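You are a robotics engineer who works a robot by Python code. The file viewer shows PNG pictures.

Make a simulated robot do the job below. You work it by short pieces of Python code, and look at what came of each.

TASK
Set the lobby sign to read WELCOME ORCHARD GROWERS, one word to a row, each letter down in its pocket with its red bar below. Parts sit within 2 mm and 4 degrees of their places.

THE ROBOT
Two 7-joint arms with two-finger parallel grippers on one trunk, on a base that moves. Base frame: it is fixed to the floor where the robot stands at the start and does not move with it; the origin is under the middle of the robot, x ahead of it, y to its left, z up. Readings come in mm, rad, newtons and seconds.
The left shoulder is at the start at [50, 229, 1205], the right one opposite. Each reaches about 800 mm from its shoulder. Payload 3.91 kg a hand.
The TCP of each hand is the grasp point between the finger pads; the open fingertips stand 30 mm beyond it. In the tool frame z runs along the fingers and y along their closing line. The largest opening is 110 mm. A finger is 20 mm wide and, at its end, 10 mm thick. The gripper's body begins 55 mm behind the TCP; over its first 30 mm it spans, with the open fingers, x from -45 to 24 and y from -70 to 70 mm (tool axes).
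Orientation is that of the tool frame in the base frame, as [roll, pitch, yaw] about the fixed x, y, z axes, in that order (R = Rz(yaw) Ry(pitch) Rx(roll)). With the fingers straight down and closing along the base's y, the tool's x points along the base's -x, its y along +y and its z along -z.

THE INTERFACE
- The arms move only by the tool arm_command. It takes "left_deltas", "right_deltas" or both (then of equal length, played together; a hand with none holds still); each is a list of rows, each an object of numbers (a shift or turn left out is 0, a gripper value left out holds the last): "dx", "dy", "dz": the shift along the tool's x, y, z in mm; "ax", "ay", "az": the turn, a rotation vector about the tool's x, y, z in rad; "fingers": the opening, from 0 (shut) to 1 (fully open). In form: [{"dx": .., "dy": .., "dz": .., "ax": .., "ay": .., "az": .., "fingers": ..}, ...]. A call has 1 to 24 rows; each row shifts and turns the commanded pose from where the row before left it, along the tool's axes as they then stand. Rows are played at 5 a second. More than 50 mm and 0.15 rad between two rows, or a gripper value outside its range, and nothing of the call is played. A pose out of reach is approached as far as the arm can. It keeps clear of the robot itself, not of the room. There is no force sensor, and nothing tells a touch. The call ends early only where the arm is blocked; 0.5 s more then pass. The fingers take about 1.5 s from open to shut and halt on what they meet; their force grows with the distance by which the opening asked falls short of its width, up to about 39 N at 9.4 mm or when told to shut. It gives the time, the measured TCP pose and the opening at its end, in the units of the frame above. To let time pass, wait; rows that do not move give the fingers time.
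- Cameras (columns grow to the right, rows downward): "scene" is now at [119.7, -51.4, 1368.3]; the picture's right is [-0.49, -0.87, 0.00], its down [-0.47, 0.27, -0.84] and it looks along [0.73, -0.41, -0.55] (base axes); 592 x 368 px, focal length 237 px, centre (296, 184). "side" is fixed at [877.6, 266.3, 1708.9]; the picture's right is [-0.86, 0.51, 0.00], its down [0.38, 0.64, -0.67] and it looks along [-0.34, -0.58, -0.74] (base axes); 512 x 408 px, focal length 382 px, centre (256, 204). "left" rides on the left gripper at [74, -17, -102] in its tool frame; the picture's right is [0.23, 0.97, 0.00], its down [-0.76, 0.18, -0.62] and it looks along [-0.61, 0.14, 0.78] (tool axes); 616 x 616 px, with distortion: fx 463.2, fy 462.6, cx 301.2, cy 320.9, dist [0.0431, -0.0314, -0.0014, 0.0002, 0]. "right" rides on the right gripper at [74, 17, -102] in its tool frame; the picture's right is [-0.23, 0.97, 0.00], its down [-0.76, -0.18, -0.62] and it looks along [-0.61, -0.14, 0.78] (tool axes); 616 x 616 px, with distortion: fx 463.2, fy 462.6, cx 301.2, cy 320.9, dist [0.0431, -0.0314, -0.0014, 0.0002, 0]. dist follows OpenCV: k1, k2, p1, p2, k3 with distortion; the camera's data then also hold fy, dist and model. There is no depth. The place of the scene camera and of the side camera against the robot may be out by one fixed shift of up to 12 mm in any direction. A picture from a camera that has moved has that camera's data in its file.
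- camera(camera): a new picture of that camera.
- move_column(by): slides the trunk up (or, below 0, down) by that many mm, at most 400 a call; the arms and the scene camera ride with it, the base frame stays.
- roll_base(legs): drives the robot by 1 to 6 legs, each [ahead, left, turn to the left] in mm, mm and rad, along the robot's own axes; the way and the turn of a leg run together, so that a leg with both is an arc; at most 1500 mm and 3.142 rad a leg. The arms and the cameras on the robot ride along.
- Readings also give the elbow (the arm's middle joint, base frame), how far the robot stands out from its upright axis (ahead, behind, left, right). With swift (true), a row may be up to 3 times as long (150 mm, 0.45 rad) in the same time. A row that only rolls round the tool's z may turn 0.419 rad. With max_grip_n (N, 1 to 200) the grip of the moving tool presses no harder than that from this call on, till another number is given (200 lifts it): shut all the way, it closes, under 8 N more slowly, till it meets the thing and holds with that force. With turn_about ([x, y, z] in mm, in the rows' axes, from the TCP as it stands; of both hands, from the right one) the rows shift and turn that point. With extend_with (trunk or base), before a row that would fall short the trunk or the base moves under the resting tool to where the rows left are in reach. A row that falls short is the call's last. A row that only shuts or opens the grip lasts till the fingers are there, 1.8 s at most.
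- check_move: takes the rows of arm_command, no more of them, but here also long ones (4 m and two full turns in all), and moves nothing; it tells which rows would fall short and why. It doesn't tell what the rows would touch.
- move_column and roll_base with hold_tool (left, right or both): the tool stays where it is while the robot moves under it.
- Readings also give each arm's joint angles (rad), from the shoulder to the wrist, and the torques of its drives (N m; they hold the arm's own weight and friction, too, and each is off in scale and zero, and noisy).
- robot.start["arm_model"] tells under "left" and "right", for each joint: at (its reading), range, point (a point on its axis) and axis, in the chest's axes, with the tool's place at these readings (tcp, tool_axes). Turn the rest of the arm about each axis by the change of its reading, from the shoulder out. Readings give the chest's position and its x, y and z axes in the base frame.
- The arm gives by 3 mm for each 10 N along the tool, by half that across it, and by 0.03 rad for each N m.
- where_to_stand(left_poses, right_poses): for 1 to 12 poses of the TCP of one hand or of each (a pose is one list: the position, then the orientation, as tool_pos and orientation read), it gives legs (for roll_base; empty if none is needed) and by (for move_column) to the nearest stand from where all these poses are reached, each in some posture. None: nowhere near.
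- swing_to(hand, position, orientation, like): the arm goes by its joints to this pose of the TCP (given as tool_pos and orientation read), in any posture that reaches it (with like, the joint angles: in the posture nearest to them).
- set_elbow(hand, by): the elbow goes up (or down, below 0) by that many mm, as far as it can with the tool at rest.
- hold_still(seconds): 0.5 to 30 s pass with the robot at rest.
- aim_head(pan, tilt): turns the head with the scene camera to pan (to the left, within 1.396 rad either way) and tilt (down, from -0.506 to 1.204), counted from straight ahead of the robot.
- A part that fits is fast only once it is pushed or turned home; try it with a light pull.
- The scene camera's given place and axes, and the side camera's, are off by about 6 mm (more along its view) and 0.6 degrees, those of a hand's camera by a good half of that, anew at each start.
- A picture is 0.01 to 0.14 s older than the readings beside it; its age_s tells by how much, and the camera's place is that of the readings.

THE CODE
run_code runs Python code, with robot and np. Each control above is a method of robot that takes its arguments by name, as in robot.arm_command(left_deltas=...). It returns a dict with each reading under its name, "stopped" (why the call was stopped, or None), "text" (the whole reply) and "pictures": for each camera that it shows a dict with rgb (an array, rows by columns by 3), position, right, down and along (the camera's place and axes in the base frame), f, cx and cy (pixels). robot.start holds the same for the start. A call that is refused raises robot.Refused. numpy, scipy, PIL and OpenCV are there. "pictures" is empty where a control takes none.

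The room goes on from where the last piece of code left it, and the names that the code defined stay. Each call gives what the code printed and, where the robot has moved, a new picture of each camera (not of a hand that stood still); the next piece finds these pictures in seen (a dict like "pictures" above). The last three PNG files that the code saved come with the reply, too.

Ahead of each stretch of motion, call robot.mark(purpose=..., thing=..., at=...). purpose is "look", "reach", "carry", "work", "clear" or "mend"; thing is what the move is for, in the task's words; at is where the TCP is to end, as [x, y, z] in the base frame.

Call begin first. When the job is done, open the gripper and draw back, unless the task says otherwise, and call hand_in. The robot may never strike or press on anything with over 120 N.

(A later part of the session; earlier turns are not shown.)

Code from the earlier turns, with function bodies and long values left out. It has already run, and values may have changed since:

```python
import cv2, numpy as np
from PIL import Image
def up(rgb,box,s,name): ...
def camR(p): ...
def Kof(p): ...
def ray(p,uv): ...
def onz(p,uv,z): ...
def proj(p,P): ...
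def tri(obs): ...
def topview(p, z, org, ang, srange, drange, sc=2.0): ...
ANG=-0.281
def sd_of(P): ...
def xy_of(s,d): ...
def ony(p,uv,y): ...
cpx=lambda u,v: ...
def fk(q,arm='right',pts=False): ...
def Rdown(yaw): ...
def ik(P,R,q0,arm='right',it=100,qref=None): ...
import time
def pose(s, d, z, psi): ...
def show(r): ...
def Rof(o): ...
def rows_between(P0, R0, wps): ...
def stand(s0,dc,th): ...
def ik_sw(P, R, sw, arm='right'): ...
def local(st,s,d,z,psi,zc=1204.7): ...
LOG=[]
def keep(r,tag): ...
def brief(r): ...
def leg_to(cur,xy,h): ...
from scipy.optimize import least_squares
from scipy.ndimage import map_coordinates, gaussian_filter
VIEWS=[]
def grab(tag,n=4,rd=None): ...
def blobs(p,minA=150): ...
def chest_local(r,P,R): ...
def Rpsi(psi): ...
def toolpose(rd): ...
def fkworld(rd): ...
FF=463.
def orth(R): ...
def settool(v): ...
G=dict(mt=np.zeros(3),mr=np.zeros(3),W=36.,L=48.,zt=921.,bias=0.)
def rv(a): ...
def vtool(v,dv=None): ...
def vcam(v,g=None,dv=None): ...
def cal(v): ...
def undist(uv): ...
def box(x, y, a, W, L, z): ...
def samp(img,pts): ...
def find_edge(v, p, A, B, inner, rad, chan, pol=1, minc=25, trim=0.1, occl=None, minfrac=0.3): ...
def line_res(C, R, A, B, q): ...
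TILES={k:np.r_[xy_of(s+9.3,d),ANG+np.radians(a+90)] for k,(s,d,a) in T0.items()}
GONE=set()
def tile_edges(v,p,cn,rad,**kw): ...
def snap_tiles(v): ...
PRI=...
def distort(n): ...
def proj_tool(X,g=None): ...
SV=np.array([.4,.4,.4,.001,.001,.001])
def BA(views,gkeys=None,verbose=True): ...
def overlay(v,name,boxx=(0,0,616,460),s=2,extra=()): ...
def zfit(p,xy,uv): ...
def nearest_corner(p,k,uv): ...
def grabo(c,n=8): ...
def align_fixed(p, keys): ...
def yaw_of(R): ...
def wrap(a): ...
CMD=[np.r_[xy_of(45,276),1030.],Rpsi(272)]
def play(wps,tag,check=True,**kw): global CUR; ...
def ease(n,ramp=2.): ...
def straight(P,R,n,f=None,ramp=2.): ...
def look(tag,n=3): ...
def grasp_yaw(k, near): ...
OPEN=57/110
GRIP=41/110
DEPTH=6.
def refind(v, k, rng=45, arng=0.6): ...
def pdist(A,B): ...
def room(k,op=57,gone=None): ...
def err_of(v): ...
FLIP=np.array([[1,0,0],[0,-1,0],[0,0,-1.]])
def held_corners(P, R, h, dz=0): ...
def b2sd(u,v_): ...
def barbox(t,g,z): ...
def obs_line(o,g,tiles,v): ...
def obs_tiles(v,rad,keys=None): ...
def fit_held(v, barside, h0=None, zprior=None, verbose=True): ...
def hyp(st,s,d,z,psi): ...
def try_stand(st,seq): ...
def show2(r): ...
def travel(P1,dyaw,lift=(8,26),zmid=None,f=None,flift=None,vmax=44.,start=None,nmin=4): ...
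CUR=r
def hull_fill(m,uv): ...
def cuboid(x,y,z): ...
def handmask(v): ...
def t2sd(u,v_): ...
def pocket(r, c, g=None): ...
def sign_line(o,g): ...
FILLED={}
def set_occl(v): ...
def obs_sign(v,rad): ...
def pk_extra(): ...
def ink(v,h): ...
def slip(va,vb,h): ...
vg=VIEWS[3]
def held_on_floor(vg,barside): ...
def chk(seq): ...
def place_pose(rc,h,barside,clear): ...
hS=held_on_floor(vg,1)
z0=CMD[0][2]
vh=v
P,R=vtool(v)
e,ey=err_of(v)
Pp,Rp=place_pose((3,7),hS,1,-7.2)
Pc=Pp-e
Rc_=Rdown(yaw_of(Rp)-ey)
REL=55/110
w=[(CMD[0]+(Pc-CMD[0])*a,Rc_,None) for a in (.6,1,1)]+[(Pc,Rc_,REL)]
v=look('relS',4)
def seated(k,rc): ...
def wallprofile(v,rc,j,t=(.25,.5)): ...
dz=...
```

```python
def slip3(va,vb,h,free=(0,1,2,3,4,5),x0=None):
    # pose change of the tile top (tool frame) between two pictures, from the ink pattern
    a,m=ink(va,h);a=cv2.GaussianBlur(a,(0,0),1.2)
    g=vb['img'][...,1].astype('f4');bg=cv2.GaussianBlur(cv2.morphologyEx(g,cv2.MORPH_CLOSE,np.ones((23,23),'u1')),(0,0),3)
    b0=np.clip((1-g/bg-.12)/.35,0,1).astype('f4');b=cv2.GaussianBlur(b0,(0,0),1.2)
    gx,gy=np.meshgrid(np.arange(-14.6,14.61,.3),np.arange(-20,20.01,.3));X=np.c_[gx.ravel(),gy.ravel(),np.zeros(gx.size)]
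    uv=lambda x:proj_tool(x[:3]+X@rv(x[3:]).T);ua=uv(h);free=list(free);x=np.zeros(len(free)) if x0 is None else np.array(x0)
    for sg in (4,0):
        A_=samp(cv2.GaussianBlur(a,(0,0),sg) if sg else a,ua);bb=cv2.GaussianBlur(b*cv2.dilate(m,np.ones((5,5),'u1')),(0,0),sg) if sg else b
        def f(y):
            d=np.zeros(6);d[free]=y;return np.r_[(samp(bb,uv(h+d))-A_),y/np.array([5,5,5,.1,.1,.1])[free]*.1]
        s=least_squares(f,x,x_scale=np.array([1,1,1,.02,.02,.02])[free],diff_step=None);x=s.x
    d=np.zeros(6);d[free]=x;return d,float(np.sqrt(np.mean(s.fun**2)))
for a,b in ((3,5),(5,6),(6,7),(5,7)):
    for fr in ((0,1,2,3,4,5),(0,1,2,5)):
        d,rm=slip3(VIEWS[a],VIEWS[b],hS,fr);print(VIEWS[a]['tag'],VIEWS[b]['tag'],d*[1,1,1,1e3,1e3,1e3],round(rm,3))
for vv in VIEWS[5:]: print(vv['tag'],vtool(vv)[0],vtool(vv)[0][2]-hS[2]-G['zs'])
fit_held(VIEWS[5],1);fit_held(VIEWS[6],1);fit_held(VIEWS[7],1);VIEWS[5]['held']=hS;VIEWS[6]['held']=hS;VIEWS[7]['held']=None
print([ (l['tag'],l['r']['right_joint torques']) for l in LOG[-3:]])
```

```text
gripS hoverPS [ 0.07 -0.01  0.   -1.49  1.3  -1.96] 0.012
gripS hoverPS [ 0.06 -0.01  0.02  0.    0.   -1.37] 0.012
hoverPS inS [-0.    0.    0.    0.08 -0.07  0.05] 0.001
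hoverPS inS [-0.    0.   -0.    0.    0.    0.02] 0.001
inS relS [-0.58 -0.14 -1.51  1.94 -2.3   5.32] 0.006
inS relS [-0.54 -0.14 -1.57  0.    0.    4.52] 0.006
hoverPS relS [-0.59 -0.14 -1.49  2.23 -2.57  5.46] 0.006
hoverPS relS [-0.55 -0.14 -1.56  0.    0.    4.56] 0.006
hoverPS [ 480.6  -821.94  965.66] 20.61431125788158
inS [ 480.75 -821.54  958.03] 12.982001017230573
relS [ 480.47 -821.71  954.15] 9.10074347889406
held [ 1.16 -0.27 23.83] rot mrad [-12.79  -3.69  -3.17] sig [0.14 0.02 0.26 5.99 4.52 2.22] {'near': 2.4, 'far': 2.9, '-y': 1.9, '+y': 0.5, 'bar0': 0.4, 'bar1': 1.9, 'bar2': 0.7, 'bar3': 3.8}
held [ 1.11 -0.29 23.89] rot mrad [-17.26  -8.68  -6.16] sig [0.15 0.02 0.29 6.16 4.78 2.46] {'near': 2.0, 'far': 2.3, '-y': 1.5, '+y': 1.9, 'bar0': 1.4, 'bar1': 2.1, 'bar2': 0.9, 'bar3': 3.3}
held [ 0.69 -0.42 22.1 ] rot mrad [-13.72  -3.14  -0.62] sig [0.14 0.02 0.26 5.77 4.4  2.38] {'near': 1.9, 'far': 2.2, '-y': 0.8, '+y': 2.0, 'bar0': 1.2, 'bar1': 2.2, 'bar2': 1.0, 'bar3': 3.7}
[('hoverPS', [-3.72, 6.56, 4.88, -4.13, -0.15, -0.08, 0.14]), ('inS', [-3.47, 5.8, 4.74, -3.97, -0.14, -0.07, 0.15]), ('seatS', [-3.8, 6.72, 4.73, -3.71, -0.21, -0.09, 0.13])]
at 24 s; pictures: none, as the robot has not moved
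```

```python
def strip(vv,rc,j,t=(.25,.75)):
    p=cal(vv);cn=box(*pocket(*rc),G['pw'],G['pl'],G['zs']);A_,B_=cn[j],cn[(j+1)%4];e=B_-A_;nn=np.array([e[1],-e[0],0])/np.linalg.norm(e)
    pts=A_+e*np.linspace(*t,15)[:,None]
    d=p['position']-pts.mean(0);tn=-(d@nn)/d[2];o=np.arange(-2,max(0,tn)*7+2.5,.05)
    uv=np.array([proj(p,pts-nn*x) for x in o])
    if uv.min()<2 or uv.max()>612 or samp(handmask(vv),uv).max()>.5 or tn<-.1: return None
    pr=samp(vv['img'][...,1],uv).mean(1);g=np.gradient(gaussian_filter(pr,2))
    i0=g[:70].argmin();i1=i0+g[i0:i0+int((max(0,tn)*7+1.6)/.05)].argmax();return tn,o[i0],o[i1],o[i1]-o[i0]
rowsx=[]
for vv in VIEWS[4:]:
    for r in (1,2,3):
        for c in range(1,8):
            if (r,c)==(3,7): continue
            for j in range(4):
              for t in ((.15,.45),(.55,.85)):
                s=strip(vv,(r,c),j,t)
                if s: rowsx.append((*s,j))
rowsx=np.array(rowsx);rowsx=rowsx[rowsx[:,0].argsort()];print(rowsx[::2])
ok=rowsx[:,0]>.1;print(np.polyfit(rowsx[ok,0],rowsx[ok,3],1))
```

```text
[[-0.07 -0.65 -0.05  0.6   1.  ]
 [ 0.02 -0.1   0.8   0.9   2.  ]
 [ 0.02 -0.3   0.95  1.25  2.  ]
 [ 0.04 -0.2   0.85  1.05  0.  ]
 [ 0.18 -0.2   1.5   1.7   0.  ]
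 [ 0.22 -0.05  1.9   1.95  3.  ]
 [ 0.22 -0.1   1.85  1.95  3.  ]
 [ 0.31 -0.2   2.5   2.7   2.  ]
 [ 0.31 -0.15  2.45  2.6   2.  ]
 [ 0.31 -0.2   2.4   2.6   2.  ]
 [ 0.33 -0.15  2.5   2.65  2.  ]
 [ 0.33 -0.2   2.5   2.7   2.  ]
 [ 0.42 -0.2   2.85  3.05  3.  ]
 [ 0.59 -0.3   4.1   4.4   2.  ]
 [ 0.59 -0.2   4.    4.2   2.  ]
 [ 0.61 -0.3   3.85  4.15  3.  ]
 [ 0.78 -0.2   5.25  5.45  2.  ]
 [ 0.8  -0.2   5.1   5.3   3.  ]
 [ 0.83 -0.25  5.5   5.75  2.  ]
 [ 0.95 -0.2   6.25  6.45  3.  ]
 [ 0.99 -0.3   6.35  6.65  3.  ]
 [ 0.99 -0.3   6.2   6.5   3.  ]
 [ 0.99 -0.2   6.55  6.75  3.  ]]
[6.02 0.68]
at 24 s; pictures: none, as the robot has not moved
```

```python
PRI.pop('zp');PRI.update(pd=(6.,.05),pm=(.6,.2),px=(47.,.4),py=(69.,.4));G['pm']=.6;G['pd']=6.
def obs_line(o,g,tiles,v):
    if o[0]=='tile':
        t=tiles[o[1]];j=o[2]%4;z=g['zt'] if not o[1].startswith('p') else g['zs']+10
        if o[2]<4: cn=box(*t,g['W'],g['L'],z);b=g['bias']
        elif o[2]<8: cn=barbox(t,g,z);b=g['bbias']
        else: cn=box(*t,g['W'],g['L'],z-g['TH']);b=0.
        return cn[j],cn[(j+1)%4],b
    j=o[2]%4;kind=o[2]//4;m=2*g['pm']*(kind==2)
    cn=box(*pocket(*o[1],g),g['pw']-m,g['pl']-m,g['zs']-(g['pd'] if kind==2 else 0))
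    return cn[j],cn[(j+1)%4],(g['sb1'],g['sb2'],g['sb1'])[kind]
def obs_sign(v,rad):
    G['zp']=G['zs']+10
    p=cal(v);v['obs']=[o for o in v['obs'] if o[0]!='sign'];ch=v['img'][...,1];oc=set_occl(v)
    for r in (1,2,3):
        for c in range(1,8):
            if (r,c) in v['filled']: continue
            cn=box(*pocket(r,c),G['pw'],G['pl'],G['zs']);lo=box(*pocket(r,c),G['pw']-2*G['pm'],G['pl']-2*G['pm'],G['zs']-G['pd'])
            if np.linalg.norm(cn.mean(0)-p['position'])>430: continue
            for j in range(4):
                A_,B_=cn[j],cn[(j+1)%4];e=B_-A_;nn=np.array([e[1],-e[0],0])/np.linalg.norm(e);d=p['position']-(A_+B_)/2
                vis=(-(d@nn)/d[2]*G['pd']+G['pm'])*FF/np.linalg.norm(d)*.8
                if vis<-.5:
                    q=find_edge(v,p,A_,B_,cn.mean(0),rad,ch,pol=1,occl=oc,trim=.17)
                    if q: v['obs'].append(('sign',(r,c),j,*q))
                elif vis>3.5:
                    q=find_edge(v,p,A_,B_,cn.mean(0),rad,ch,pol=-1,minc=15,occl=oc,trim=.12)
                    if q: v['obs'].append(('sign',(r,c),4+j,*q))
                    q=find_edge(v,p,lo[j],lo[(j+1)%4],lo.mean(0),rad,ch,pol=1,occl=oc,trim=.2)
                    if q: v['obs'].append(('sign',(r,c),8+j,q[0],q[1]/4))
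BA(VIEWS,verbose=False)
for vv in VIEWS[4:]: obs_sign(vv,2.5)
BA(VIEWS);print(seated('pS',(3,7)))
def solve_view(v,skip=()):
    ob=[o for o in v['obs'] if o[1] not in skip]
    if not ob: return
    Ls=[obs_line(o,G,TILES,v) for o in ob];A_=np.array([l[0] for l in Ls]);B_=np.array([l[1] for l in Ls]);b=np.array([l[2] for l in Ls])[:,None]
    Q=np.array([o[3] for o in ob]);w=np.array([min(1,np.sqrt(o[4]/25))/.12 for o in ob])[:,None]
    def f(y):
        r=((line_res(*vcam(v,G,y*SV),A_,B_,Q)-b)*w).ravel();return np.r_[np.sign(r)*np.sqrt(8*(np.sqrt(1+r*r/4)-1)),y]
    s=least_squares(f,v['dv']/SV);v['dv']=s.x*SV;return float(np.sqrt(np.mean(s.fun**2)))
def solve_tile(v,k):
    ob=[o for o in v['obs'] if o[1]==k];C,R=vcam(v)
    if len({o[2]%2 for o in ob if o[2]<4})<2: return None,99
    def f(t):
        return np.concatenate([(line_res(C,R,l[0],l[1],o[3])-l[2])*min(1,np.sqrt(o[4]/25))/.12 for o in ob for l in [obs_line(o,G,{k:t},v)]])
    s=least_squares(f,TILES[k],loss='soft_l1',f_scale=2,x_scale=[1,1,.03]);return s.x,float(np.sqrt(np.mean(s.fun**2)))
def travel(P1,dyaw,lift=(8,26),zmid=None,f=None,vmax=44.,reserve=0,nmin=4):
    P0_,R0_=CMD;P1=np.array(P1,float);y0=yaw_of(R0_)
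    w=[(P0_+[0,0,dz],R0_,None) for dz in lift];Ps=w[-1][0] if w else P0_
    zmid=max(Ps[2],P1[2]) if zmid is None else zmid
    n=max(nmin,int(np.ceil(abs(dyaw)/.1495)))
    while True:
        u=ease(n,min(3.,n/2.5));uy=ease(n,1.);tight=len(w)+n+reserve>=24
        if np.abs(np.diff(np.r_[0,uy])*dyaw).max()>.149 and tight: uy=np.arange(1,n+1)/n
        k=np.arange(1,n+1);m=min(4.,n/2)
        a=np.clip(1-k/m,0,1)**2;x=np.clip(1-(n-k)/(m+.5),0,1);b=x**2
        z=zmid-(zmid-Ps[2])*a-(zmid-P1[2])*b
        pts=np.c_[Ps[:2]+(P1[:2]-Ps[:2])*u[:,None],z];st=np.linalg.norm(np.diff(np.vstack([Ps,pts]),axis=0),axis=1)
        if st.max()<=(49.5 if tight else vmax) and np.abs(np.diff(np.r_[0,uy])*dyaw).max()<=.1497: break
        n+=1
    return w+[(pts[i],Rdown(y0+dyaw*uy[i]),f) for i in range(n)]
def psi_now(): return (np.degrees(yaw_of(CMD[1])-ANG)-30)%360+30 if STATE.get('psi') is None else STATE['psi']+np.degrees(wrap(yaw_of(CMD[1])-ANG-np.radians(STATE['psi'])))
STATE=dict(psi=88.,err=np.array([0,0,-1.2]))
def side_offset(k):
    (a,_),(b,_)=room(k);c=(OPEN*110-48)/2
    if a<c: return -(c-a)/2
    if b<c: return (c-b)/2
    return 0.
def grasp_point(k):
    t=TILES[k];return np.r_[t[:2]+side_offset(k)*np.array([np.cos(t[2]),np.sin(t[2])]),G['zt']+30-DEPTH]
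def to_tile(k,barside,release=True):
    # barside -1: camera on the letter's left; +1: on its right
    rot=np.degrees(wrap(TILES[k][2]-ANG));psi=(270 if barside<0 else 90)+rot;dy=np.radians(psi-psi_now())
    Pg=grasp_point(k);w=[(CMD[0],CMD[1],OPEN)] if release else []
    tr=travel(Pg+[0,0,24],dy,lift=(6,20),zmid=992,f=OPEN,reserve=len(w)+1);w+=tr+[(Pg+[0,0,18]-[0,0,STATE['err'][2]],tr[-1][1],OPEN)]
    robot.mark(purpose='reach',thing='letter '+k[0],at=Pg.tolist())
    play(w,'to'+k);STATE.update(psi=psi,k=k,barside=barside)
    v=look('hov'+k);obs_tiles(v,6);solve_view(v,(k,));obs_tiles(v,4);solve_view(v,(k,))
    t,rm=solve_tile(v,k);ne=[o[2] for o in v['obs'] if o[1]==k]
    dev=None if t is None else np.r_[t[:2]-TILES[k][:2],np.degrees(t[2]-TILES[k][2])]
    print('tile',k,'edges',ne,'dev',dev,'rms',round(rm,1),'dv',v['dv']*[1,1,1,1e3,1e3,1e3]);STATE['vh']=v
    ok=t is not None and np.abs(dev).max()<2.5 and sum(j<4 for j in ne)>=3 and rm<4
    return ok
FILLED_OK=True
robot.mark(purpose='clear',thing='letter S',at=(CMD[0]+[0,0,20]).tolist())
ok=to_tile('E2',+1,release=False);print(ok);overlay(VIEWS[-1],'a.png')
```

```text
rms 0.78 652 1
mt=[-1.89  2.19  0.64]±[0.36 0.21 0.77]; mr=[-0.27 -1.15 -9.49]±[0.54 0.64 1.42]; W=35.999±[0.03]; L=47.973±[0.04]; zt=921.444±[0.75]; bias=0.094±[0.02]; fy=0.44±[0.27]; fx=-0.282±[0.12]; fz=0.002±[0.49]; bl=25.851±[0.1]; bt=3.368±[0.08]; by=16.875±[0.02]; TH=15.95±[0.05]; bbias=-0.199±[0.1]; sx=589.492±[0.35]; sy=-711.353±[0.4]; sa=-0.32±[0.]; zs=922.462±[0.8]; px=46.646±[0.07]; py=68.61±[0.1]; pw=36.919±[0.08]; pl=49.076±[0.09]; pd=6.03±[0.04]; sb1=0.116±[0.07]; sb2=-0.269±[0.09]; pm=0.988±[0.06]
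A 100 [-0.09  0.04  0.51 -1.2  -0.36  0.25]
overS 32 [-0.11  0.08  0.01 -0.9  -1.31  0.41]
hoverS 20 [-0.39 -0.38 -0.24 -0.37 -0.82 -0.03]
gripS 6 [ 0.59  0.26 -0.29  0.81 -0.36 -0.39]
overSign 38 [-0.39  0.34 -0.36  0.76 -0.45  0.07]
hoverPS 15 [-0.09 -0.15  0.06  0.03 -0.06  0.41]
inS 13 [ 0.16  0.23 -0.07 -0.55 -0.12 -0.27]
relS 17 [ 0.31 -0.42  0.36 -0.33 -0.31 -0.35]
[-0.19  0.32 -0.52]
toE2 19 rows; stopped None t 28.2 w 56.9 read-cmd [-1.7  -0.65 -0.24] fk-cmd [-0.32 -0.41  0.7 ] [-0.65  1.98 -1.71] q [ 1.06  1.15 -1.18  1.4  -1.76  1.46  0.54] elbow z 1192.1 chest [238.7, -154.4, 1255.1]
tile E2 edges [0, 1, 2, 3, 4, 5, 6, 7, 9] dev [ 0.12  0.15 -0.31] rms 2.6 dv [ 1.53 -1.01  0.23 -0.69  1.54  2.29]
True
at 28 s; pictures: scene, right, side, a.png
```

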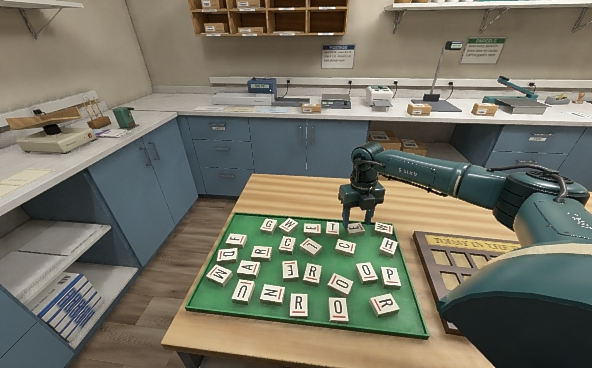

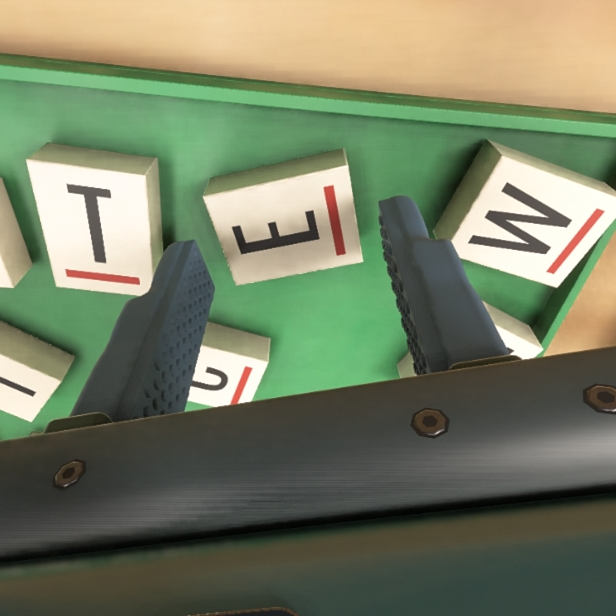

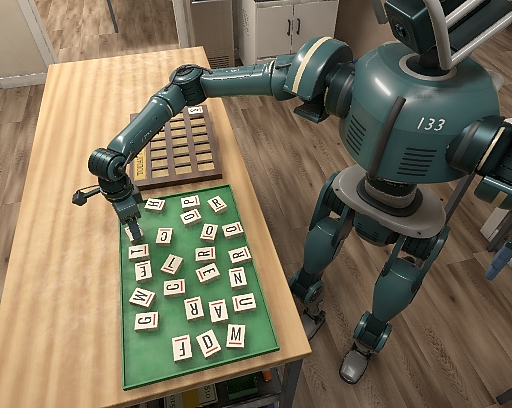

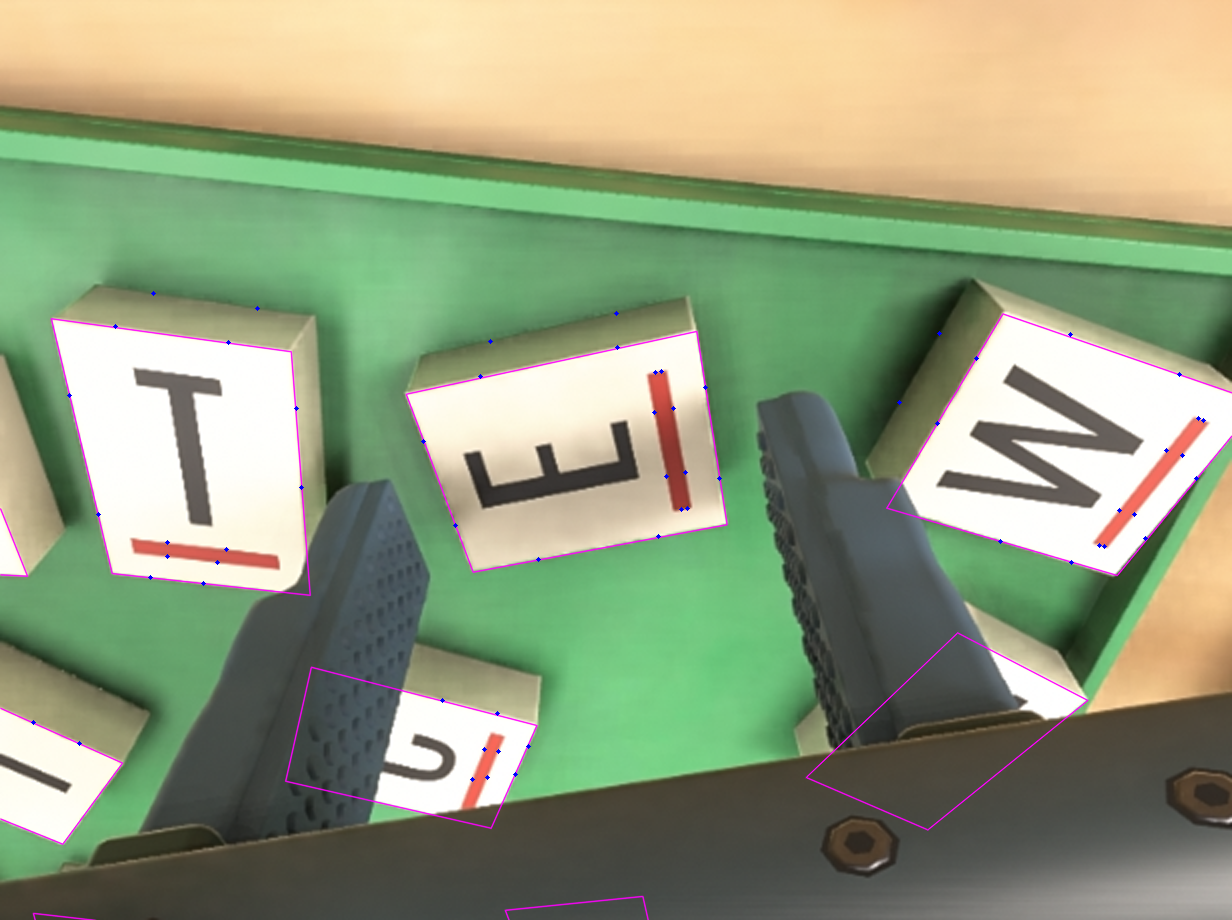

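```python
def fit_held2(v,barside,zprior,ry=(0,.003),h0=None):
    P,R=vtool(v);p=cal(v);C,Rc=vcam(v);h=np.array([0,0,zprior[0],0,0,0.]) if h0 is None else h0.copy()
    im=v['img'];ch=im[...,2]*.6+im[...,0]*.4;vv=dict(mask=np.zeros((616,616),'f4'),img=im)
    c0=box(0,0,np.pi/2,G['W'],G['L'],0)@FLIP;b0=box(0,-barside*G['by'],np.pi/2,G['bl'],G['bt'],0)@FLIP
    segs=[('near',c0[1],c0[2],c0.mean(0),ch,1,G['bias'],.15,.06),('far',c0[3],c0[0],c0.mean(0),ch,1,G['bias'],.15,.12),
          ('-y',c0[2],c0[3],c0.mean(0),ch,1,G['bias'],.35,.05),('+y',c0[1]-[6.5,0,0],c0[1],c0.mean(0),ch,1,G['bias'],.3,.12)]
    for j in range(4): segs.append(('bar%d'%j,b0[j],b0[(j+1)%4],b0.mean(0),im[...,1],-1,G['bbias'],.15 if j%2==0 else .3,.08 if j%2==0 else .28))
    W_=lambda X,x:P+(x[:3]+X@rv(x[3:]).T)@R.T
    for rad in (9,4,2.5):
        ob=[]
        for sg in segs:
            if rad>5 and sg[0].startswith('bar'): continue
            r=find_edge(vv,p,W_(sg[1],h),W_(sg[2],h),W_(sg[3],h),rad,sg[4],pol=sg[5],minc=12,minfrac=.25,trim=sg[8])
            if r: ob.append((sg,*r))
        def f(x):
            r=[(line_res(C,Rc,W_(sg[1],x),W_(sg[2],x),q)-sg[6])/sg[7] for sg,q,n in ob]
            return np.r_[np.concatenate(r),x[0]/5,x[1]/1.,(x[2]-zprior[0])/zprior[1],x[3]/.002,(x[4]-ry[0])/ry[1],x[5]/.02]
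        s=least_squares(f,h,loss='soft_l1',f_scale=2);h=s.x
    print('held',h[:3],'z prior',round(zprior[0],2),'rot mrad',h[3:]*1000,{sg[0]:round(float(np.abs(s.fun[2*i:2*i+2]).max()),1) for i,(sg,q,n) in enumerate(ob)})
    return h,len(ob)
def pick():
    k=STATE['k'];v=STATE['vh'];BA(VIEWS,verbose=False);obs_tiles(v,2.5);BA(VIEWS,verbose=False)
    e,ey=err_of(v);STATE['err']=e;Pg=grasp_point(k)-e;Rg=Rdown(grasp_yaw(k,yaw_of(CMD[1]))-ey);d=Pg-CMD[0]
    print('correction',d,round(np.degrees(wrap(yaw_of(Rg)-yaw_of(CMD[1]))),2),'room',room(k))
    w=[(CMD[0]+d*[a,a,b],Rg,None) for a,b in ((.8,.3),(1,.7),(1,.95),(1,1))]+[(Pg,Rg,GRIP)]
    play(w,'grip'+k);GONE.add(k)
    vg=look('grip'+k);vg['held']=np.array([0,0,30-DEPTH,0,0,0.])
    if not 46<CUR['right_width']<48.5: print('WIDTH OFF');return False
    obs_tiles(vg,4);solve_view(vg);obs_tiles(vg,2.5);solve_view(vg)
    P,R=vtool(vg);z=.5*(P[2]-G['zt'])+.5*(30-DEPTH)
    h,n=fit_held2(vg,STATE['barside'],(z,.2));vg['held']=h;STATE.update(vg=vg,h=h)
    return n>=6 and abs(h[0])<3
def sign_view(tag,h):
    v=look(tag,4);d,rm=slip3(STATE['vg'],v,STATE['h'],(0,1,2,4,5));print('slip',d*[1,1,1,1e3,1e3,1e3],round(rm,3),'w',CUR['right_width'])
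    v['held']=STATE['h']+d*(np.abs(d[:3]).max()>.25 or abs(d[4])>.012);v['slip']=d;v['sliprm']=rm;pk=[k for k in TILES if k.startswith('p')]
    for rad in (7,4,2.5):
        obs_sign(v,rad)
        if pk: obs_tiles(v,rad,pk)
        rm=solve_view(v)
    print('sign view obs',sum(o[0]=='sign' for o in v['obs']),sum(o[0]=='tile' for o in v['obs']),'rms',round(rm,2),'dv',v['dv']*[1,1,1,1e3,1e3,1e3])
    return v,rm
def to_go(v,rc,clear):
    P,R=vtool(v);Pp,Rp=place_pose(rc,v['held'],STATE['barside'],clear);return R.T@(Pp-P),wrap(yaw_of(Rp)-yaw_of(R))*1000
def to_pocket(rc):
    k,bs,h=STATE['k'],STATE['barside'],STATE['h'];Pp,Rp=place_pose(rc,h,bs,5);Pp=Pp-STATE.get('perr',np.array([0,0,-1.]))
    psi=270 if bs<0 else 90;psi+=np.degrees(wrap(yaw_of(Rp)-ANG-np.radians(psi)));dy=np.radians(psi-psi_now())
    w=travel(Pp+[0,0,17],dy,lift=(7,24),zmid=1000,reserve=2);Re=w[-1][1];w+=[(Pp+[0,0,6],Re,None),(Pp,Re,None)]
    robot.mark(purpose='carry',thing='letter '+k[0],at=place_pose(rc,h,bs,-6)[0].tolist())
    play(w,'carry'+k);STATE.update(psi=psi,rc=rc)
    v,rm=sign_view('hovP'+k,h);STATE['vp']=v
    if rm>2.5 or v['sliprm']>.08: return False
    BA(VIEWS,verbose=False);e,ey=err_of(v);STATE['perr']=e;print('to go',*to_go(v,rc,5),'err',e)
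    return True
def insert():
    k,bs,rc,v=STATE['k'],STATE['barside'],STATE['rc'],STATE['vp'];e,ey=err_of(v)
    Pp,Rp=place_pose(rc,v['held'],bs,-6.3);Pc=Pp-e;Rc_=Rdown(yaw_of(Rp)-ey);d=Pc-CMD[0]
    w=[(CMD[0]+d*[1,1,b],Rc_,None) for b in (.12,.3,.55,.85,1)]
    play(w,'in'+k);v,rm=sign_view('in'+k,None);STATE['vi']=v
    tg,ty=to_go(v,rc,-6);print('seated: to go',tg,round(ty,1),'err',err_of(v)[0])
    return abs(tg[2])<1. and np.abs(tg[:2]).max()<1 and abs(v['held'][4])<.03
def placed():
    k,rc=STATE['k'],STATE['rc'];TILES['p'+k]=pocket(*rc).copy();FILLED[rc]='p'+k
    for vv in VIEWS: vv['gone'].add('p'+k)
def pview(v,name='a.png'):
    P,R=vtool(v);p=cal(v);ex=pk_extra()+[(held_corners(P,R,v['held']),(255,0,0))]
    sv=G['zt'];overlay2(v,name,ex)
def overlay2(v,name,extra,boxx=(0,20,616,440),s=2):
    p=cal(v);x0,y0,x1,y1=boxx;im=cv2.resize(v['rgb'][y0:y1,x0:x1],None,fx=s,fy=s,interpolation=cv2.INTER_CUBIC)
    for P,col in extra:
        c=(P-p['position'])@camR(p)
        if (c[:,2]<20).any() or np.abs(c[:,:2]/c[:,2:]).max()>1.2: continue
        uv=(proj(p,P)-[x0,y0]+.5)*s-.5;cv2.polylines(im,[np.round(uv*16).astype(np.int32)],True,col,1,cv2.LINE_AA,4)
    for o in v['obs']:
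        for uv in distort(o[3]): cv2.circle(im,tuple(np.round((uv-[x0,y0]+.5)*s-.5).astype(int).tolist()),2,(0,0,255),-1)
    Image.fromarray(im).save(name)
t0=time.time()
ok=pick() and to_pocket((1,7));print(ok,time.time()-t0);BA(VIEWS);pview(VIEWS[-1])
```

```text
correction [ -0.47   1.84 -19.06] -0.52 room [(7.0, 'T'), (17.0, 'W2')]
gripE2 5 rows; stopped None t 29.9 w 47.0 read-cmd [ 0.08 -1.   -0.28] fk-cmd [ 0.59 -1.97  2.42] [-3.42 -8.07 -0.71] q [ 1.03  1.14 -1.18  1.39 -1.77  1.42  0.55] elbow z 1185.7 chest [238.8, -154.4, 1255.1]
held [-0.42 -0.17 24.44] z prior 24.32 rot mrad [-1.21 -2.27  4.23] {'near': 3.5, 'far': 2.1, '-y': 2.5, '+y': 0.4, 'bar0': 0.7, 'bar1': 1.4, 'bar2': 1.2, 'bar3': 3.5}
carryE2 19 rows; stopped None t 34.1 w 47.0 read-cmd [-0.31 -0.29  0.62] fk-cmd [0.51 0.02 0.36] [-0.76  0.88 -1.89] q [ 0.91  1.77 -1.75  0.79 -0.83  1.12  1.06] elbow z 1276.5 chest [238.8, -154.4, 1255.0]
slip [-0.12  0.    0.07  0.   10.86 -1.22] 0.048 w 47.0
sign view obs 13 0 rms 1.03 dv [-1.03  0.22 -0.25  0.56 -1.66  1.21]
to go [-0.53 -0.84  0.67] 2.8350256750977465 err [-0.66 -0.34 -0.22]
True 23.99722170829773
rms 1.01 786 0
mt=[-1.63  2.39  0.06]±[0.32 0.17 0.72]; mr=[-0.28 -0.78 -8.47]±[0.41 0.52 1.08]; W=35.982±[0.03]; L=47.995±[0.03]; zt=921.833±[0.7]; bias=0.089±[0.02]; fy=0.688±[0.24]; fx=-0.242±[0.12]; fz=0.029±[0.49]; bl=26.086±[0.08]; bt=3.342±[0.08]; by=16.944±[0.02]; TH=15.969±[0.04]; bbias=-0.19±[0.09]; sx=589.638±[0.31]; sy=-711.766±[0.34]; sa=-0.321±[0.]; zs=922.986±[0.75]; px=46.648±[0.06]; py=68.657±[0.09]; pw=36.971±[0.07]; pl=49.143±[0.08]; pd=6.04±[0.04]; sb1=0.097±[0.06]; sb2=-0.307±[0.08]; pm=1.005±[0.05]
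gripS 6 [ 0.5   0.4  -0.32  0.8  -0.39 -0.61]
overSign 38 [-0.2   0.32 -0.31  0.7  -0.65 -0.18]
hoverPS 15 [ 0.09 -0.18  0.1  -0.09 -0.22  0.18]
inS 13 [ 0.34  0.18 -0.03 -0.65 -0.26 -0.51]
relS 17 [ 0.49 -0.46  0.38 -0.35 -0.52 -0.57]
hovE2 30 [ 0.33 -0.41  0.18 -1.12 -0.96  0.67]
gripE2 15 [-0.11 -0.2   0.08  0.21 -0.61  0.31]
hovPE2 13 [-0.72  0.14 -0.17  0.48 -1.45  1.07]
at 34 s; pictures: scene, right, side, a.png
```

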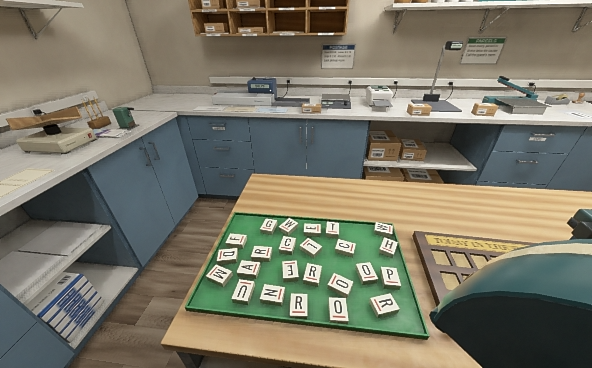

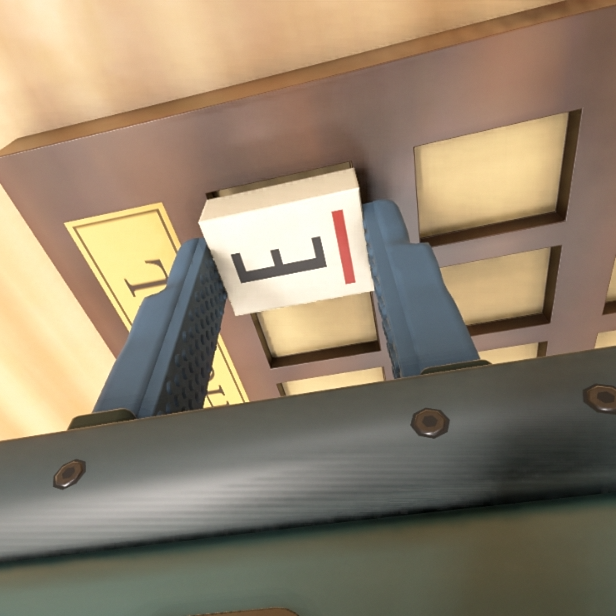

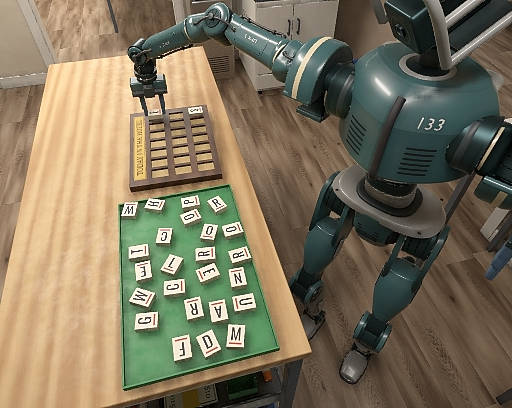

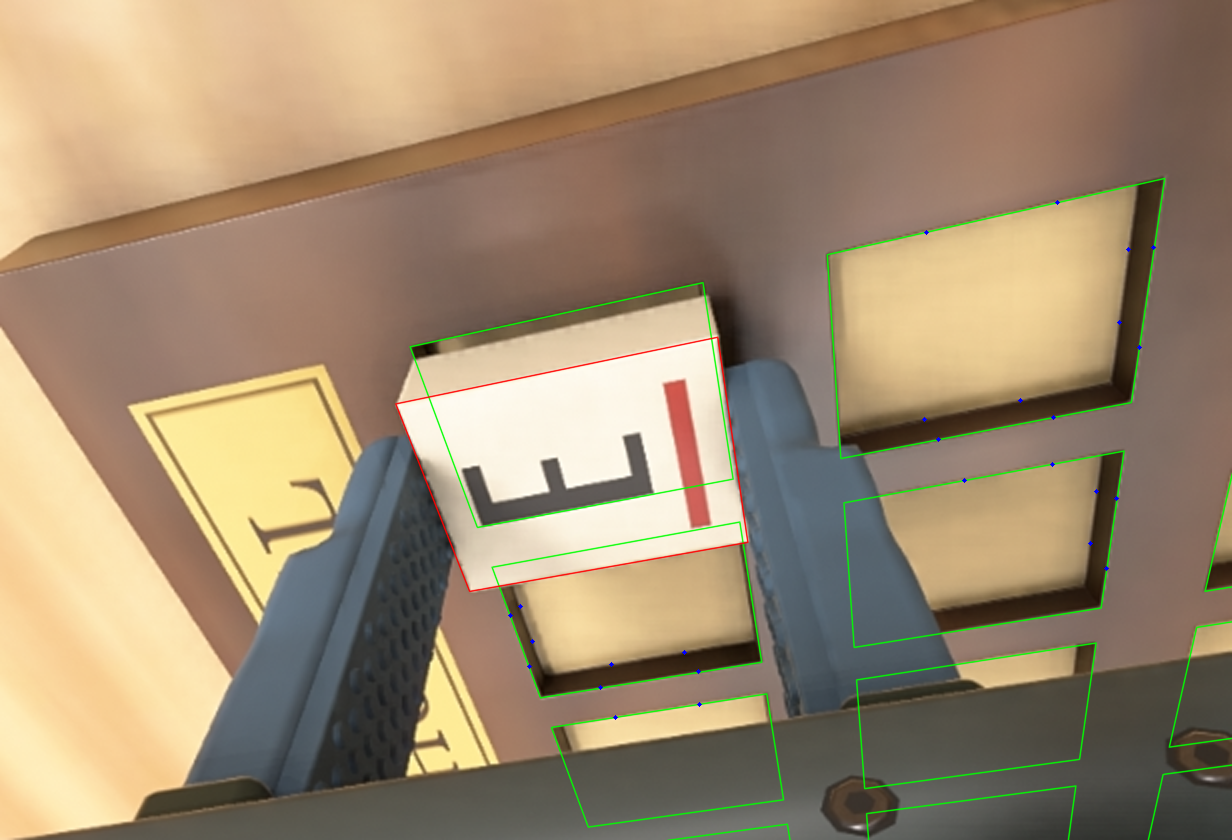

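```python
def resid(v):
    C,R=vcam(v);out=[]
    for o in v['obs']:
        l=obs_line(o,G,TILES,v);r=line_res(C,R,l[0],l[1],o[3])-l[2]
        e=l[1]-l[0];nn=np.array([e[1],-e[0],0])/np.linalg.norm(e);d=C-(l[0]+l[1])/2
        out.append((o[0],o[1],o[2],round(float(d@nn/d[2]),2),r.round(2)))
    return out
for vv in (VIEWS[1],VIEWS[7],VIEWS[8]):
    print(vv['tag'])
    for x in resid(vv): print('  ',*x)
up(VIEWS[9]['rgb'],(180,150,390,330),6,'a.png')
```

```text
overS
   tile G 0 -0.16 [ 0.01 -0.01]
   tile G 1 -0.85 [0.03 0.06]
   tile G 2 -0.07 [-0.23 -0.11]
   tile G 3 0.68 [-0.09 -0.08]
   tile G 4 -0.14 [-0.08 -0.08]
   tile G 6 0.12 [0.08 0.1 ]
   tile G 11 0.63 [0.07 0.17]
   tile W1 0 0.32 [-0.04 -0.04]
   tile W1 3 0.86 [-0.   -0.07]
   tile F 0 -0.5 [-0.1  -0.06]
   tile F 1 0.38 [0.11 0.04]
   tile F 2 0.27 [ 0.09 -0.05]
   tile F 3 -0.55 [-0.   -0.01]
   tile F 4 -0.48 [-0.05  0.03]
   tile F 6 0.46 [-0.06 -0.01]
   tile F 9 0.35 [ 0.07 -0.08]
   tile C1 0 -0.49 [0.1  0.02]
   tile C1 3 1.02 [0.11 0.09]
   tile R1 0 -0.87 [-0.01  0.01]
   tile R1 1 0.58 [ 0.01 -0.02]
   tile D 2 -0.28 [-0.14  0.08]
   tile D 3 0.71 [0.   0.06]
   tile D 7 0.74 [-0.88 -0.77]
   tile D 11 0.66 [-0.23 -0.05]
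   tile A 2 0.58 [ 0.01 -0.13]
   tile S_old 0 -0.05 [0.12 0.15]
   tile S_old 1 0.22 [ 0.07 -0.12]
   tile S_old 2 -0.18 [-0.19 -0.34]
   tile S_old 3 -0.4 [-0.14 -0.09]
   tile S_old 4 -0.02 [-0.12 -0.1 ]
   tile S_old 5 0.25 [-0.2  -0.15]
   tile S_old 6 0.0 [0.14 0.2 ]
relS
   tile pS 0 -0.04 [ 0.25 -0.26]
   tile pS 1 0.44 [0.48 0.14]
   tile pS 3 -0.73 [ 0.04 -0.19]
   tile pS 4 0.01 [ 0.15 -0.01]
   tile pS 5 0.48 [-0.84 -0.79]
   tile pS 6 -0.04 [ 0.11 -0.01]
   tile pS 7 -0.69 [0.8  0.89]
   sign (1, 6) 0 1.0 [-0.06 -0.08]
   sign (1, 6) 11 -0.97 [0.03 0.1 ]
   sign (2, 6) 0 0.48 [0.04 0.04]
   sign (2, 7) 1 0.4 [-0.04 -0.01]
   sign (2, 7) 6 -0.85 [ 0.04 -0.06]
   sign (2, 7) 10 -0.81 [-0.1  -0.12]
   sign (3, 6) 6 -0.34 [0.07 0.  ]
   sign (3, 6) 10 -0.31 [0.07 0.03]
   sign (3, 6) 7 -1.03 [-0.06  0.01]
   sign (3, 6) 11 -0.97 [-0.01 -0.06]
hovE2
   tile T 0 -0.77 [-0.24 -0.21]
   tile T 1 0.28 [-0.13  0.16]
   tile T 2 0.44 [0.48 0.2 ]
   tile T 3 -0.53 [ 0.1  -0.14]
   tile T 4 -0.73 [0.34 0.42]
   tile T 6 0.71 [-0.26 -0.4 ]
   tile T 10 0.39 [-0.03 -0.07]
   tile E2 0 -0.02 [0.4  0.13]
   tile E2 1 0.38 [0.58 0.06]
   tile E2 2 -0.31 [-0.23 -0.52]
   tile E2 3 -0.63 [-0.09 -0.45]
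   tile E2 4 0.01 [-0.1  -0.39]
   tile E2 5 0.42 [-0.45 -0.43]
   tile E2 6 -0.04 [0.5  0.29]
   tile E2 7 -0.6 [0.45 0.55]
   tile E2 9 0.34 [-0.16 -0.55]
   tile W2 0 -0.85 [-0.34 -0.42]
   tile W2 1 0.19 [0.32 0.04]
   tile W2 2 0.52 [ 0.07 -0.36]
   tile W2 3 -0.44 [-0.05 -0.13]
   tile W2 4 -0.81 [0.06 0.11]
   tile W2 5 0.23 [-0.56 -0.53]
   tile W2 6 0.79 [-0.24 -0.2 ]
   tile W2 7 -0.41 [0.4  0.35]
   tile W2 10 0.47 [0.89 1.  ]
   tile L 3 1.27 [ 0.   -0.03]
   tile C2 0 -0.23 [0.14 0.24]
   tile C2 1 0.93 [ 0.16 -0.1 ]
   tile C2 4 -0.19 [-0.38 -0.2 ]
   tile C2 6 0.17 [-0.06  0.06]
at 34 s; pictures: a.png
```

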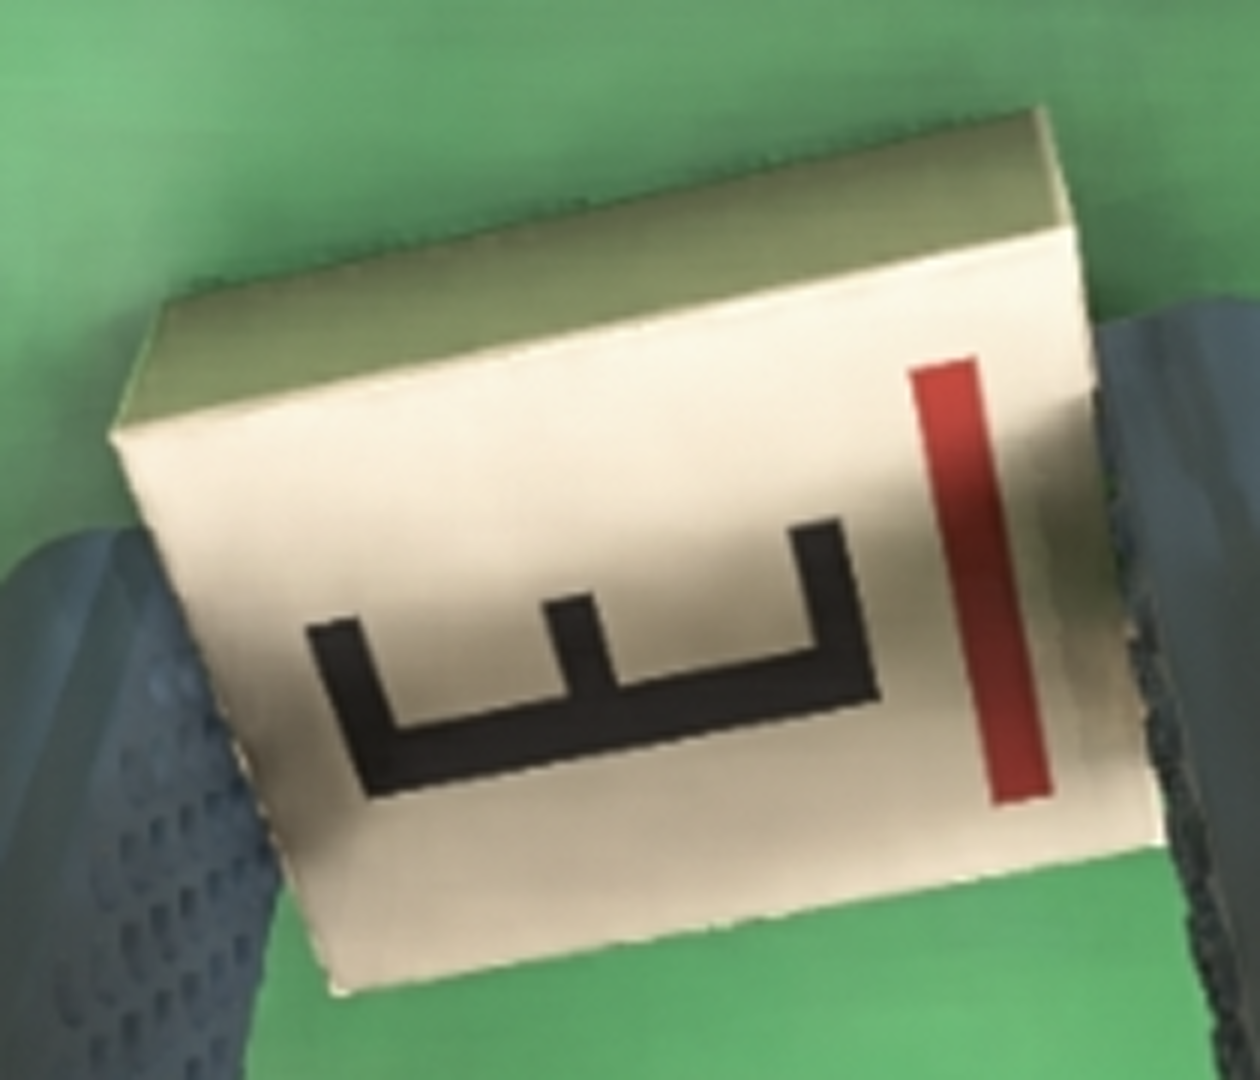

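```python
PRI.update(bz=(.3,.5),bx=(0.,.3));G['bz']=.3;G['bx']=0.
def barbox(t,g,z):
    u=np.array([np.cos(t[2]),np.sin(t[2])]);return box(*(t[:2]-g['by']*u+g['bx']*np.array([u[1],-u[0]])),t[2],g['bl'],g['bt'],z+g['bz'])
BA(VIEWS)
def fit_held2(v,barside,zprior,ry=(0,.003),h0=None):
    P,R=vtool(v);p=cal(v);C,Rc=vcam(v);h=np.array([0,0,zprior[0],0,0,0.]) if h0 is None else h0.copy()
    im=v['img'];ch=im[...,2]*.6+im[...,0]*.4;vv=dict(mask=np.zeros((616,616),'f4'),img=im)
    c0=box(0,0,np.pi/2,G['W'],G['L'],0)@FLIP;b0=box(barside*G['bx'],-barside*G['by'],np.pi/2,G['bl'],G['bt'],G['bz'])@FLIP
    segs=[('near',c0[1],c0[2],c0.mean(0),ch,1,G['bias'],.15,.06),('far',c0[3],c0[0],c0.mean(0),ch,1,G['bias'],.15,.12),
          ('-y',c0[2],c0[3],c0.mean(0),ch,1,G['bias'],.35,.05),('+y',c0[1]-[6.5,0,0],c0[1],c0.mean(0),ch,1,G['bias'],.3,.12)]
    for j in range(4): segs.append(('bar%d'%j,b0[j],b0[(j+1)%4],b0.mean(0),im[...,1],-1,G['bbias'],.15 if j%2==0 else .3,.08 if j%2==0 else .28))
    W_=lambda X,x:P+(x[:3]+X@rv(x[3:]).T)@R.T
    for rad in (9,4,2.5):
        ob=[]
        for sg in segs:
            if rad>5 and sg[0].startswith('bar'): continue
            r=find_edge(vv,p,W_(sg[1],h),W_(sg[2],h),W_(sg[3],h),rad,sg[4],pol=sg[5],minc=12,minfrac=.25,trim=sg[8])
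            if r: ob.append((sg,*r))
        def f(x):
            r=[(line_res(C,Rc,W_(sg[1],x),W_(sg[2],x),q)-sg[6])/sg[7] for sg,q,n in ob]
            return np.r_[np.concatenate(r),x[0]/5,x[1]/1.,(x[2]-zprior[0])/zprior[1],x[3]/.002,(x[4]-ry[0])/ry[1],x[5]/.02]
        s=least_squares(f,h,loss='soft_l1',f_scale=2);h=s.x
    print('held',h[:3],'z prior',round(zprior[0],2),'rot mrad',h[3:]*1000,{sg[0]:round(float(s.fun[2*i:2*i+2].mean()),1) for i,(sg,q,n) in enumerate(ob)})
    return h,len(ob)
vg=STATE['vg'];v=STATE['vp'];P,R=vtool(vg);print(P[2]-G['zt'])
h,n=fit_held2(vg,1,(.5*(P[2]-G['zt'])+12,.2));fit_held2(vg,1,(24,2));fit_held2(v,1,(24,2),(0,.02))
fit_held2(VIEWS[3],1,(vtool(VIEWS[3])[0][2]-G['zt'],.2));fit_held2(VIEWS[6],1,(24,2))
STATE['h']=h;vg['held']=h;v['held']=h;print(to_go(v,(1,7),5),seated('pS',(3,7)))
```

```text
rms 0.75 788 2
mt=[-1.33  2.38 -0.27]±[0.32 0.17 0.72]; mr=[-0.64 -1.37 -8.78]±[0.4  0.52 1.08]; W=35.992±[0.03]; L=47.962±[0.03]; zt=922.085±[0.7]; bias=0.115±[0.02]; fy=0.84±[0.24]; fx=-0.211±[0.12]; fz=0.044±[0.49]; bl=26.134±[0.07]; bt=3.432±[0.07]; by=16.8±[0.02]; TH=15.914±[0.04]; bbias=-0.294±[0.09]; sx=589.6±[0.31]; sy=-711.77±[0.33]; sa=-0.321±[0.]; zs=923.232±[0.74]; px=46.695±[0.06]; py=68.696±[0.08]; pw=36.996±[0.07]; pl=49.162±[0.08]; pd=6.039±[0.04]; sb1=0.096±[0.06]; sb2=-0.289±[0.08]; pm=1.0±[0.05]; bz=0.502±[0.03]; bx=-0.068±[0.02]
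gripS 6 [ 0.52  0.41 -0.42  0.74 -0.21 -0.46]
overSign 38 [-0.21  0.34 -0.24  0.43 -0.78 -0.25]
hoverPS 15 [ 0.07 -0.19  0.09 -0.24 -0.29  0.21]
inS 13 [ 0.32  0.18 -0.05 -0.8  -0.33 -0.48]
relS 17 [ 0.48 -0.47  0.4  -0.64 -0.22 -0.4 ]
hovE2 30 [ 0.31 -0.42  0.25 -1.73 -0.9   0.49]
gripE2 15 [-0.09 -0.2   0.22 -0.84 -0.35  0.3 ]
hovPE2 13 [-0.65  0.14 -0.22  0.36 -1.64  0.88]
24.43202642343533
held [-0.18  0.   24.15] z prior 24.22 rot mrad [-0.15 -4.4  -0.31] {'near': 0.7, 'far': 0.4, '-y': -0.8, '+y': -0.0, 'bar0': -0.1, 'bar1': -0.4, 'bar2': 0.1, 'bar3': 0.5}
held [-0.14  0.01 24.07] z prior 24 rot mrad [-0.24 -3.64 -0.43] {'near': 0.6, 'far': 0.3, '-y': -1.0, '+y': -0.1, 'bar0': -0.1, 'bar1': -0.4, 'bar2': 0.1, 'bar3': 0.4}
held [-0.44 -0.01 24.67] z prior 24 rot mrad [ -0.51 -10.74  -1.41] {'near': 0.5, 'far': -0.4, '-y': -0.1, '+y': -1.0, 'bar0': 0.2, 'bar1': -0.9, 'bar2': -0.2, 'bar3': 1.0}
held [ 1.47 -0.02 22.96] z prior 22.81 rot mrad [-0.54 -0.26 -4.71] {'near': -0.2, 'far': -0.0, '-y': -0.9, '+y': -0.3, 'bar0': 0.3, 'bar1': 0.5, 'bar2': 0.5, 'bar3': 0.2}
held [ 1.76 -0.03 22.82] z prior 24 rot mrad [-1.46 -3.22 -2.09] {'near': 0.9, 'far': 0.3, '-y': -0.8, '+y': -2.8, 'bar0': 0.4, 'bar1': -0.9, 'bar2': -0.3, 'bar3': 0.5}
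(array([-0.57, -0.97,  0.72]), np.float64(-1.4059438555840131)) [-0.13  0.24 -0.37]
at 34 s; pictures: none, as the robot has not moved
```

```python
ok=insert();print(ok);up(VIEWS[-1]['rgb'],(140,120,460,350),3,'a.png')
```

```text
inE2 5 rows; stopped None t 35.2 w 47.0 read-cmd [-0.41 -0.23  0.94] fk-cmd [0.57 0.13 1.54] [-0.18 -3.72 -2.48] q [ 0.91  1.75 -1.8   0.78 -0.79  1.09  1.05] elbow z 1273.0 chest [238.6, -154.2, 1255.1]
slip [-0.13  0.    0.09  0.   11.57 -1.08] 0.046 w 47.0
sign view obs 13 0 rms 1.0 dv [-0.01  0.44 -0.47  0.21 -1.54 -0.34]
seated: to go [0.66 0.2  0.39] -0.3 err [-0.2   0.23  0.42]
True
at 35 s; pictures: scene, right, side, a.png
```

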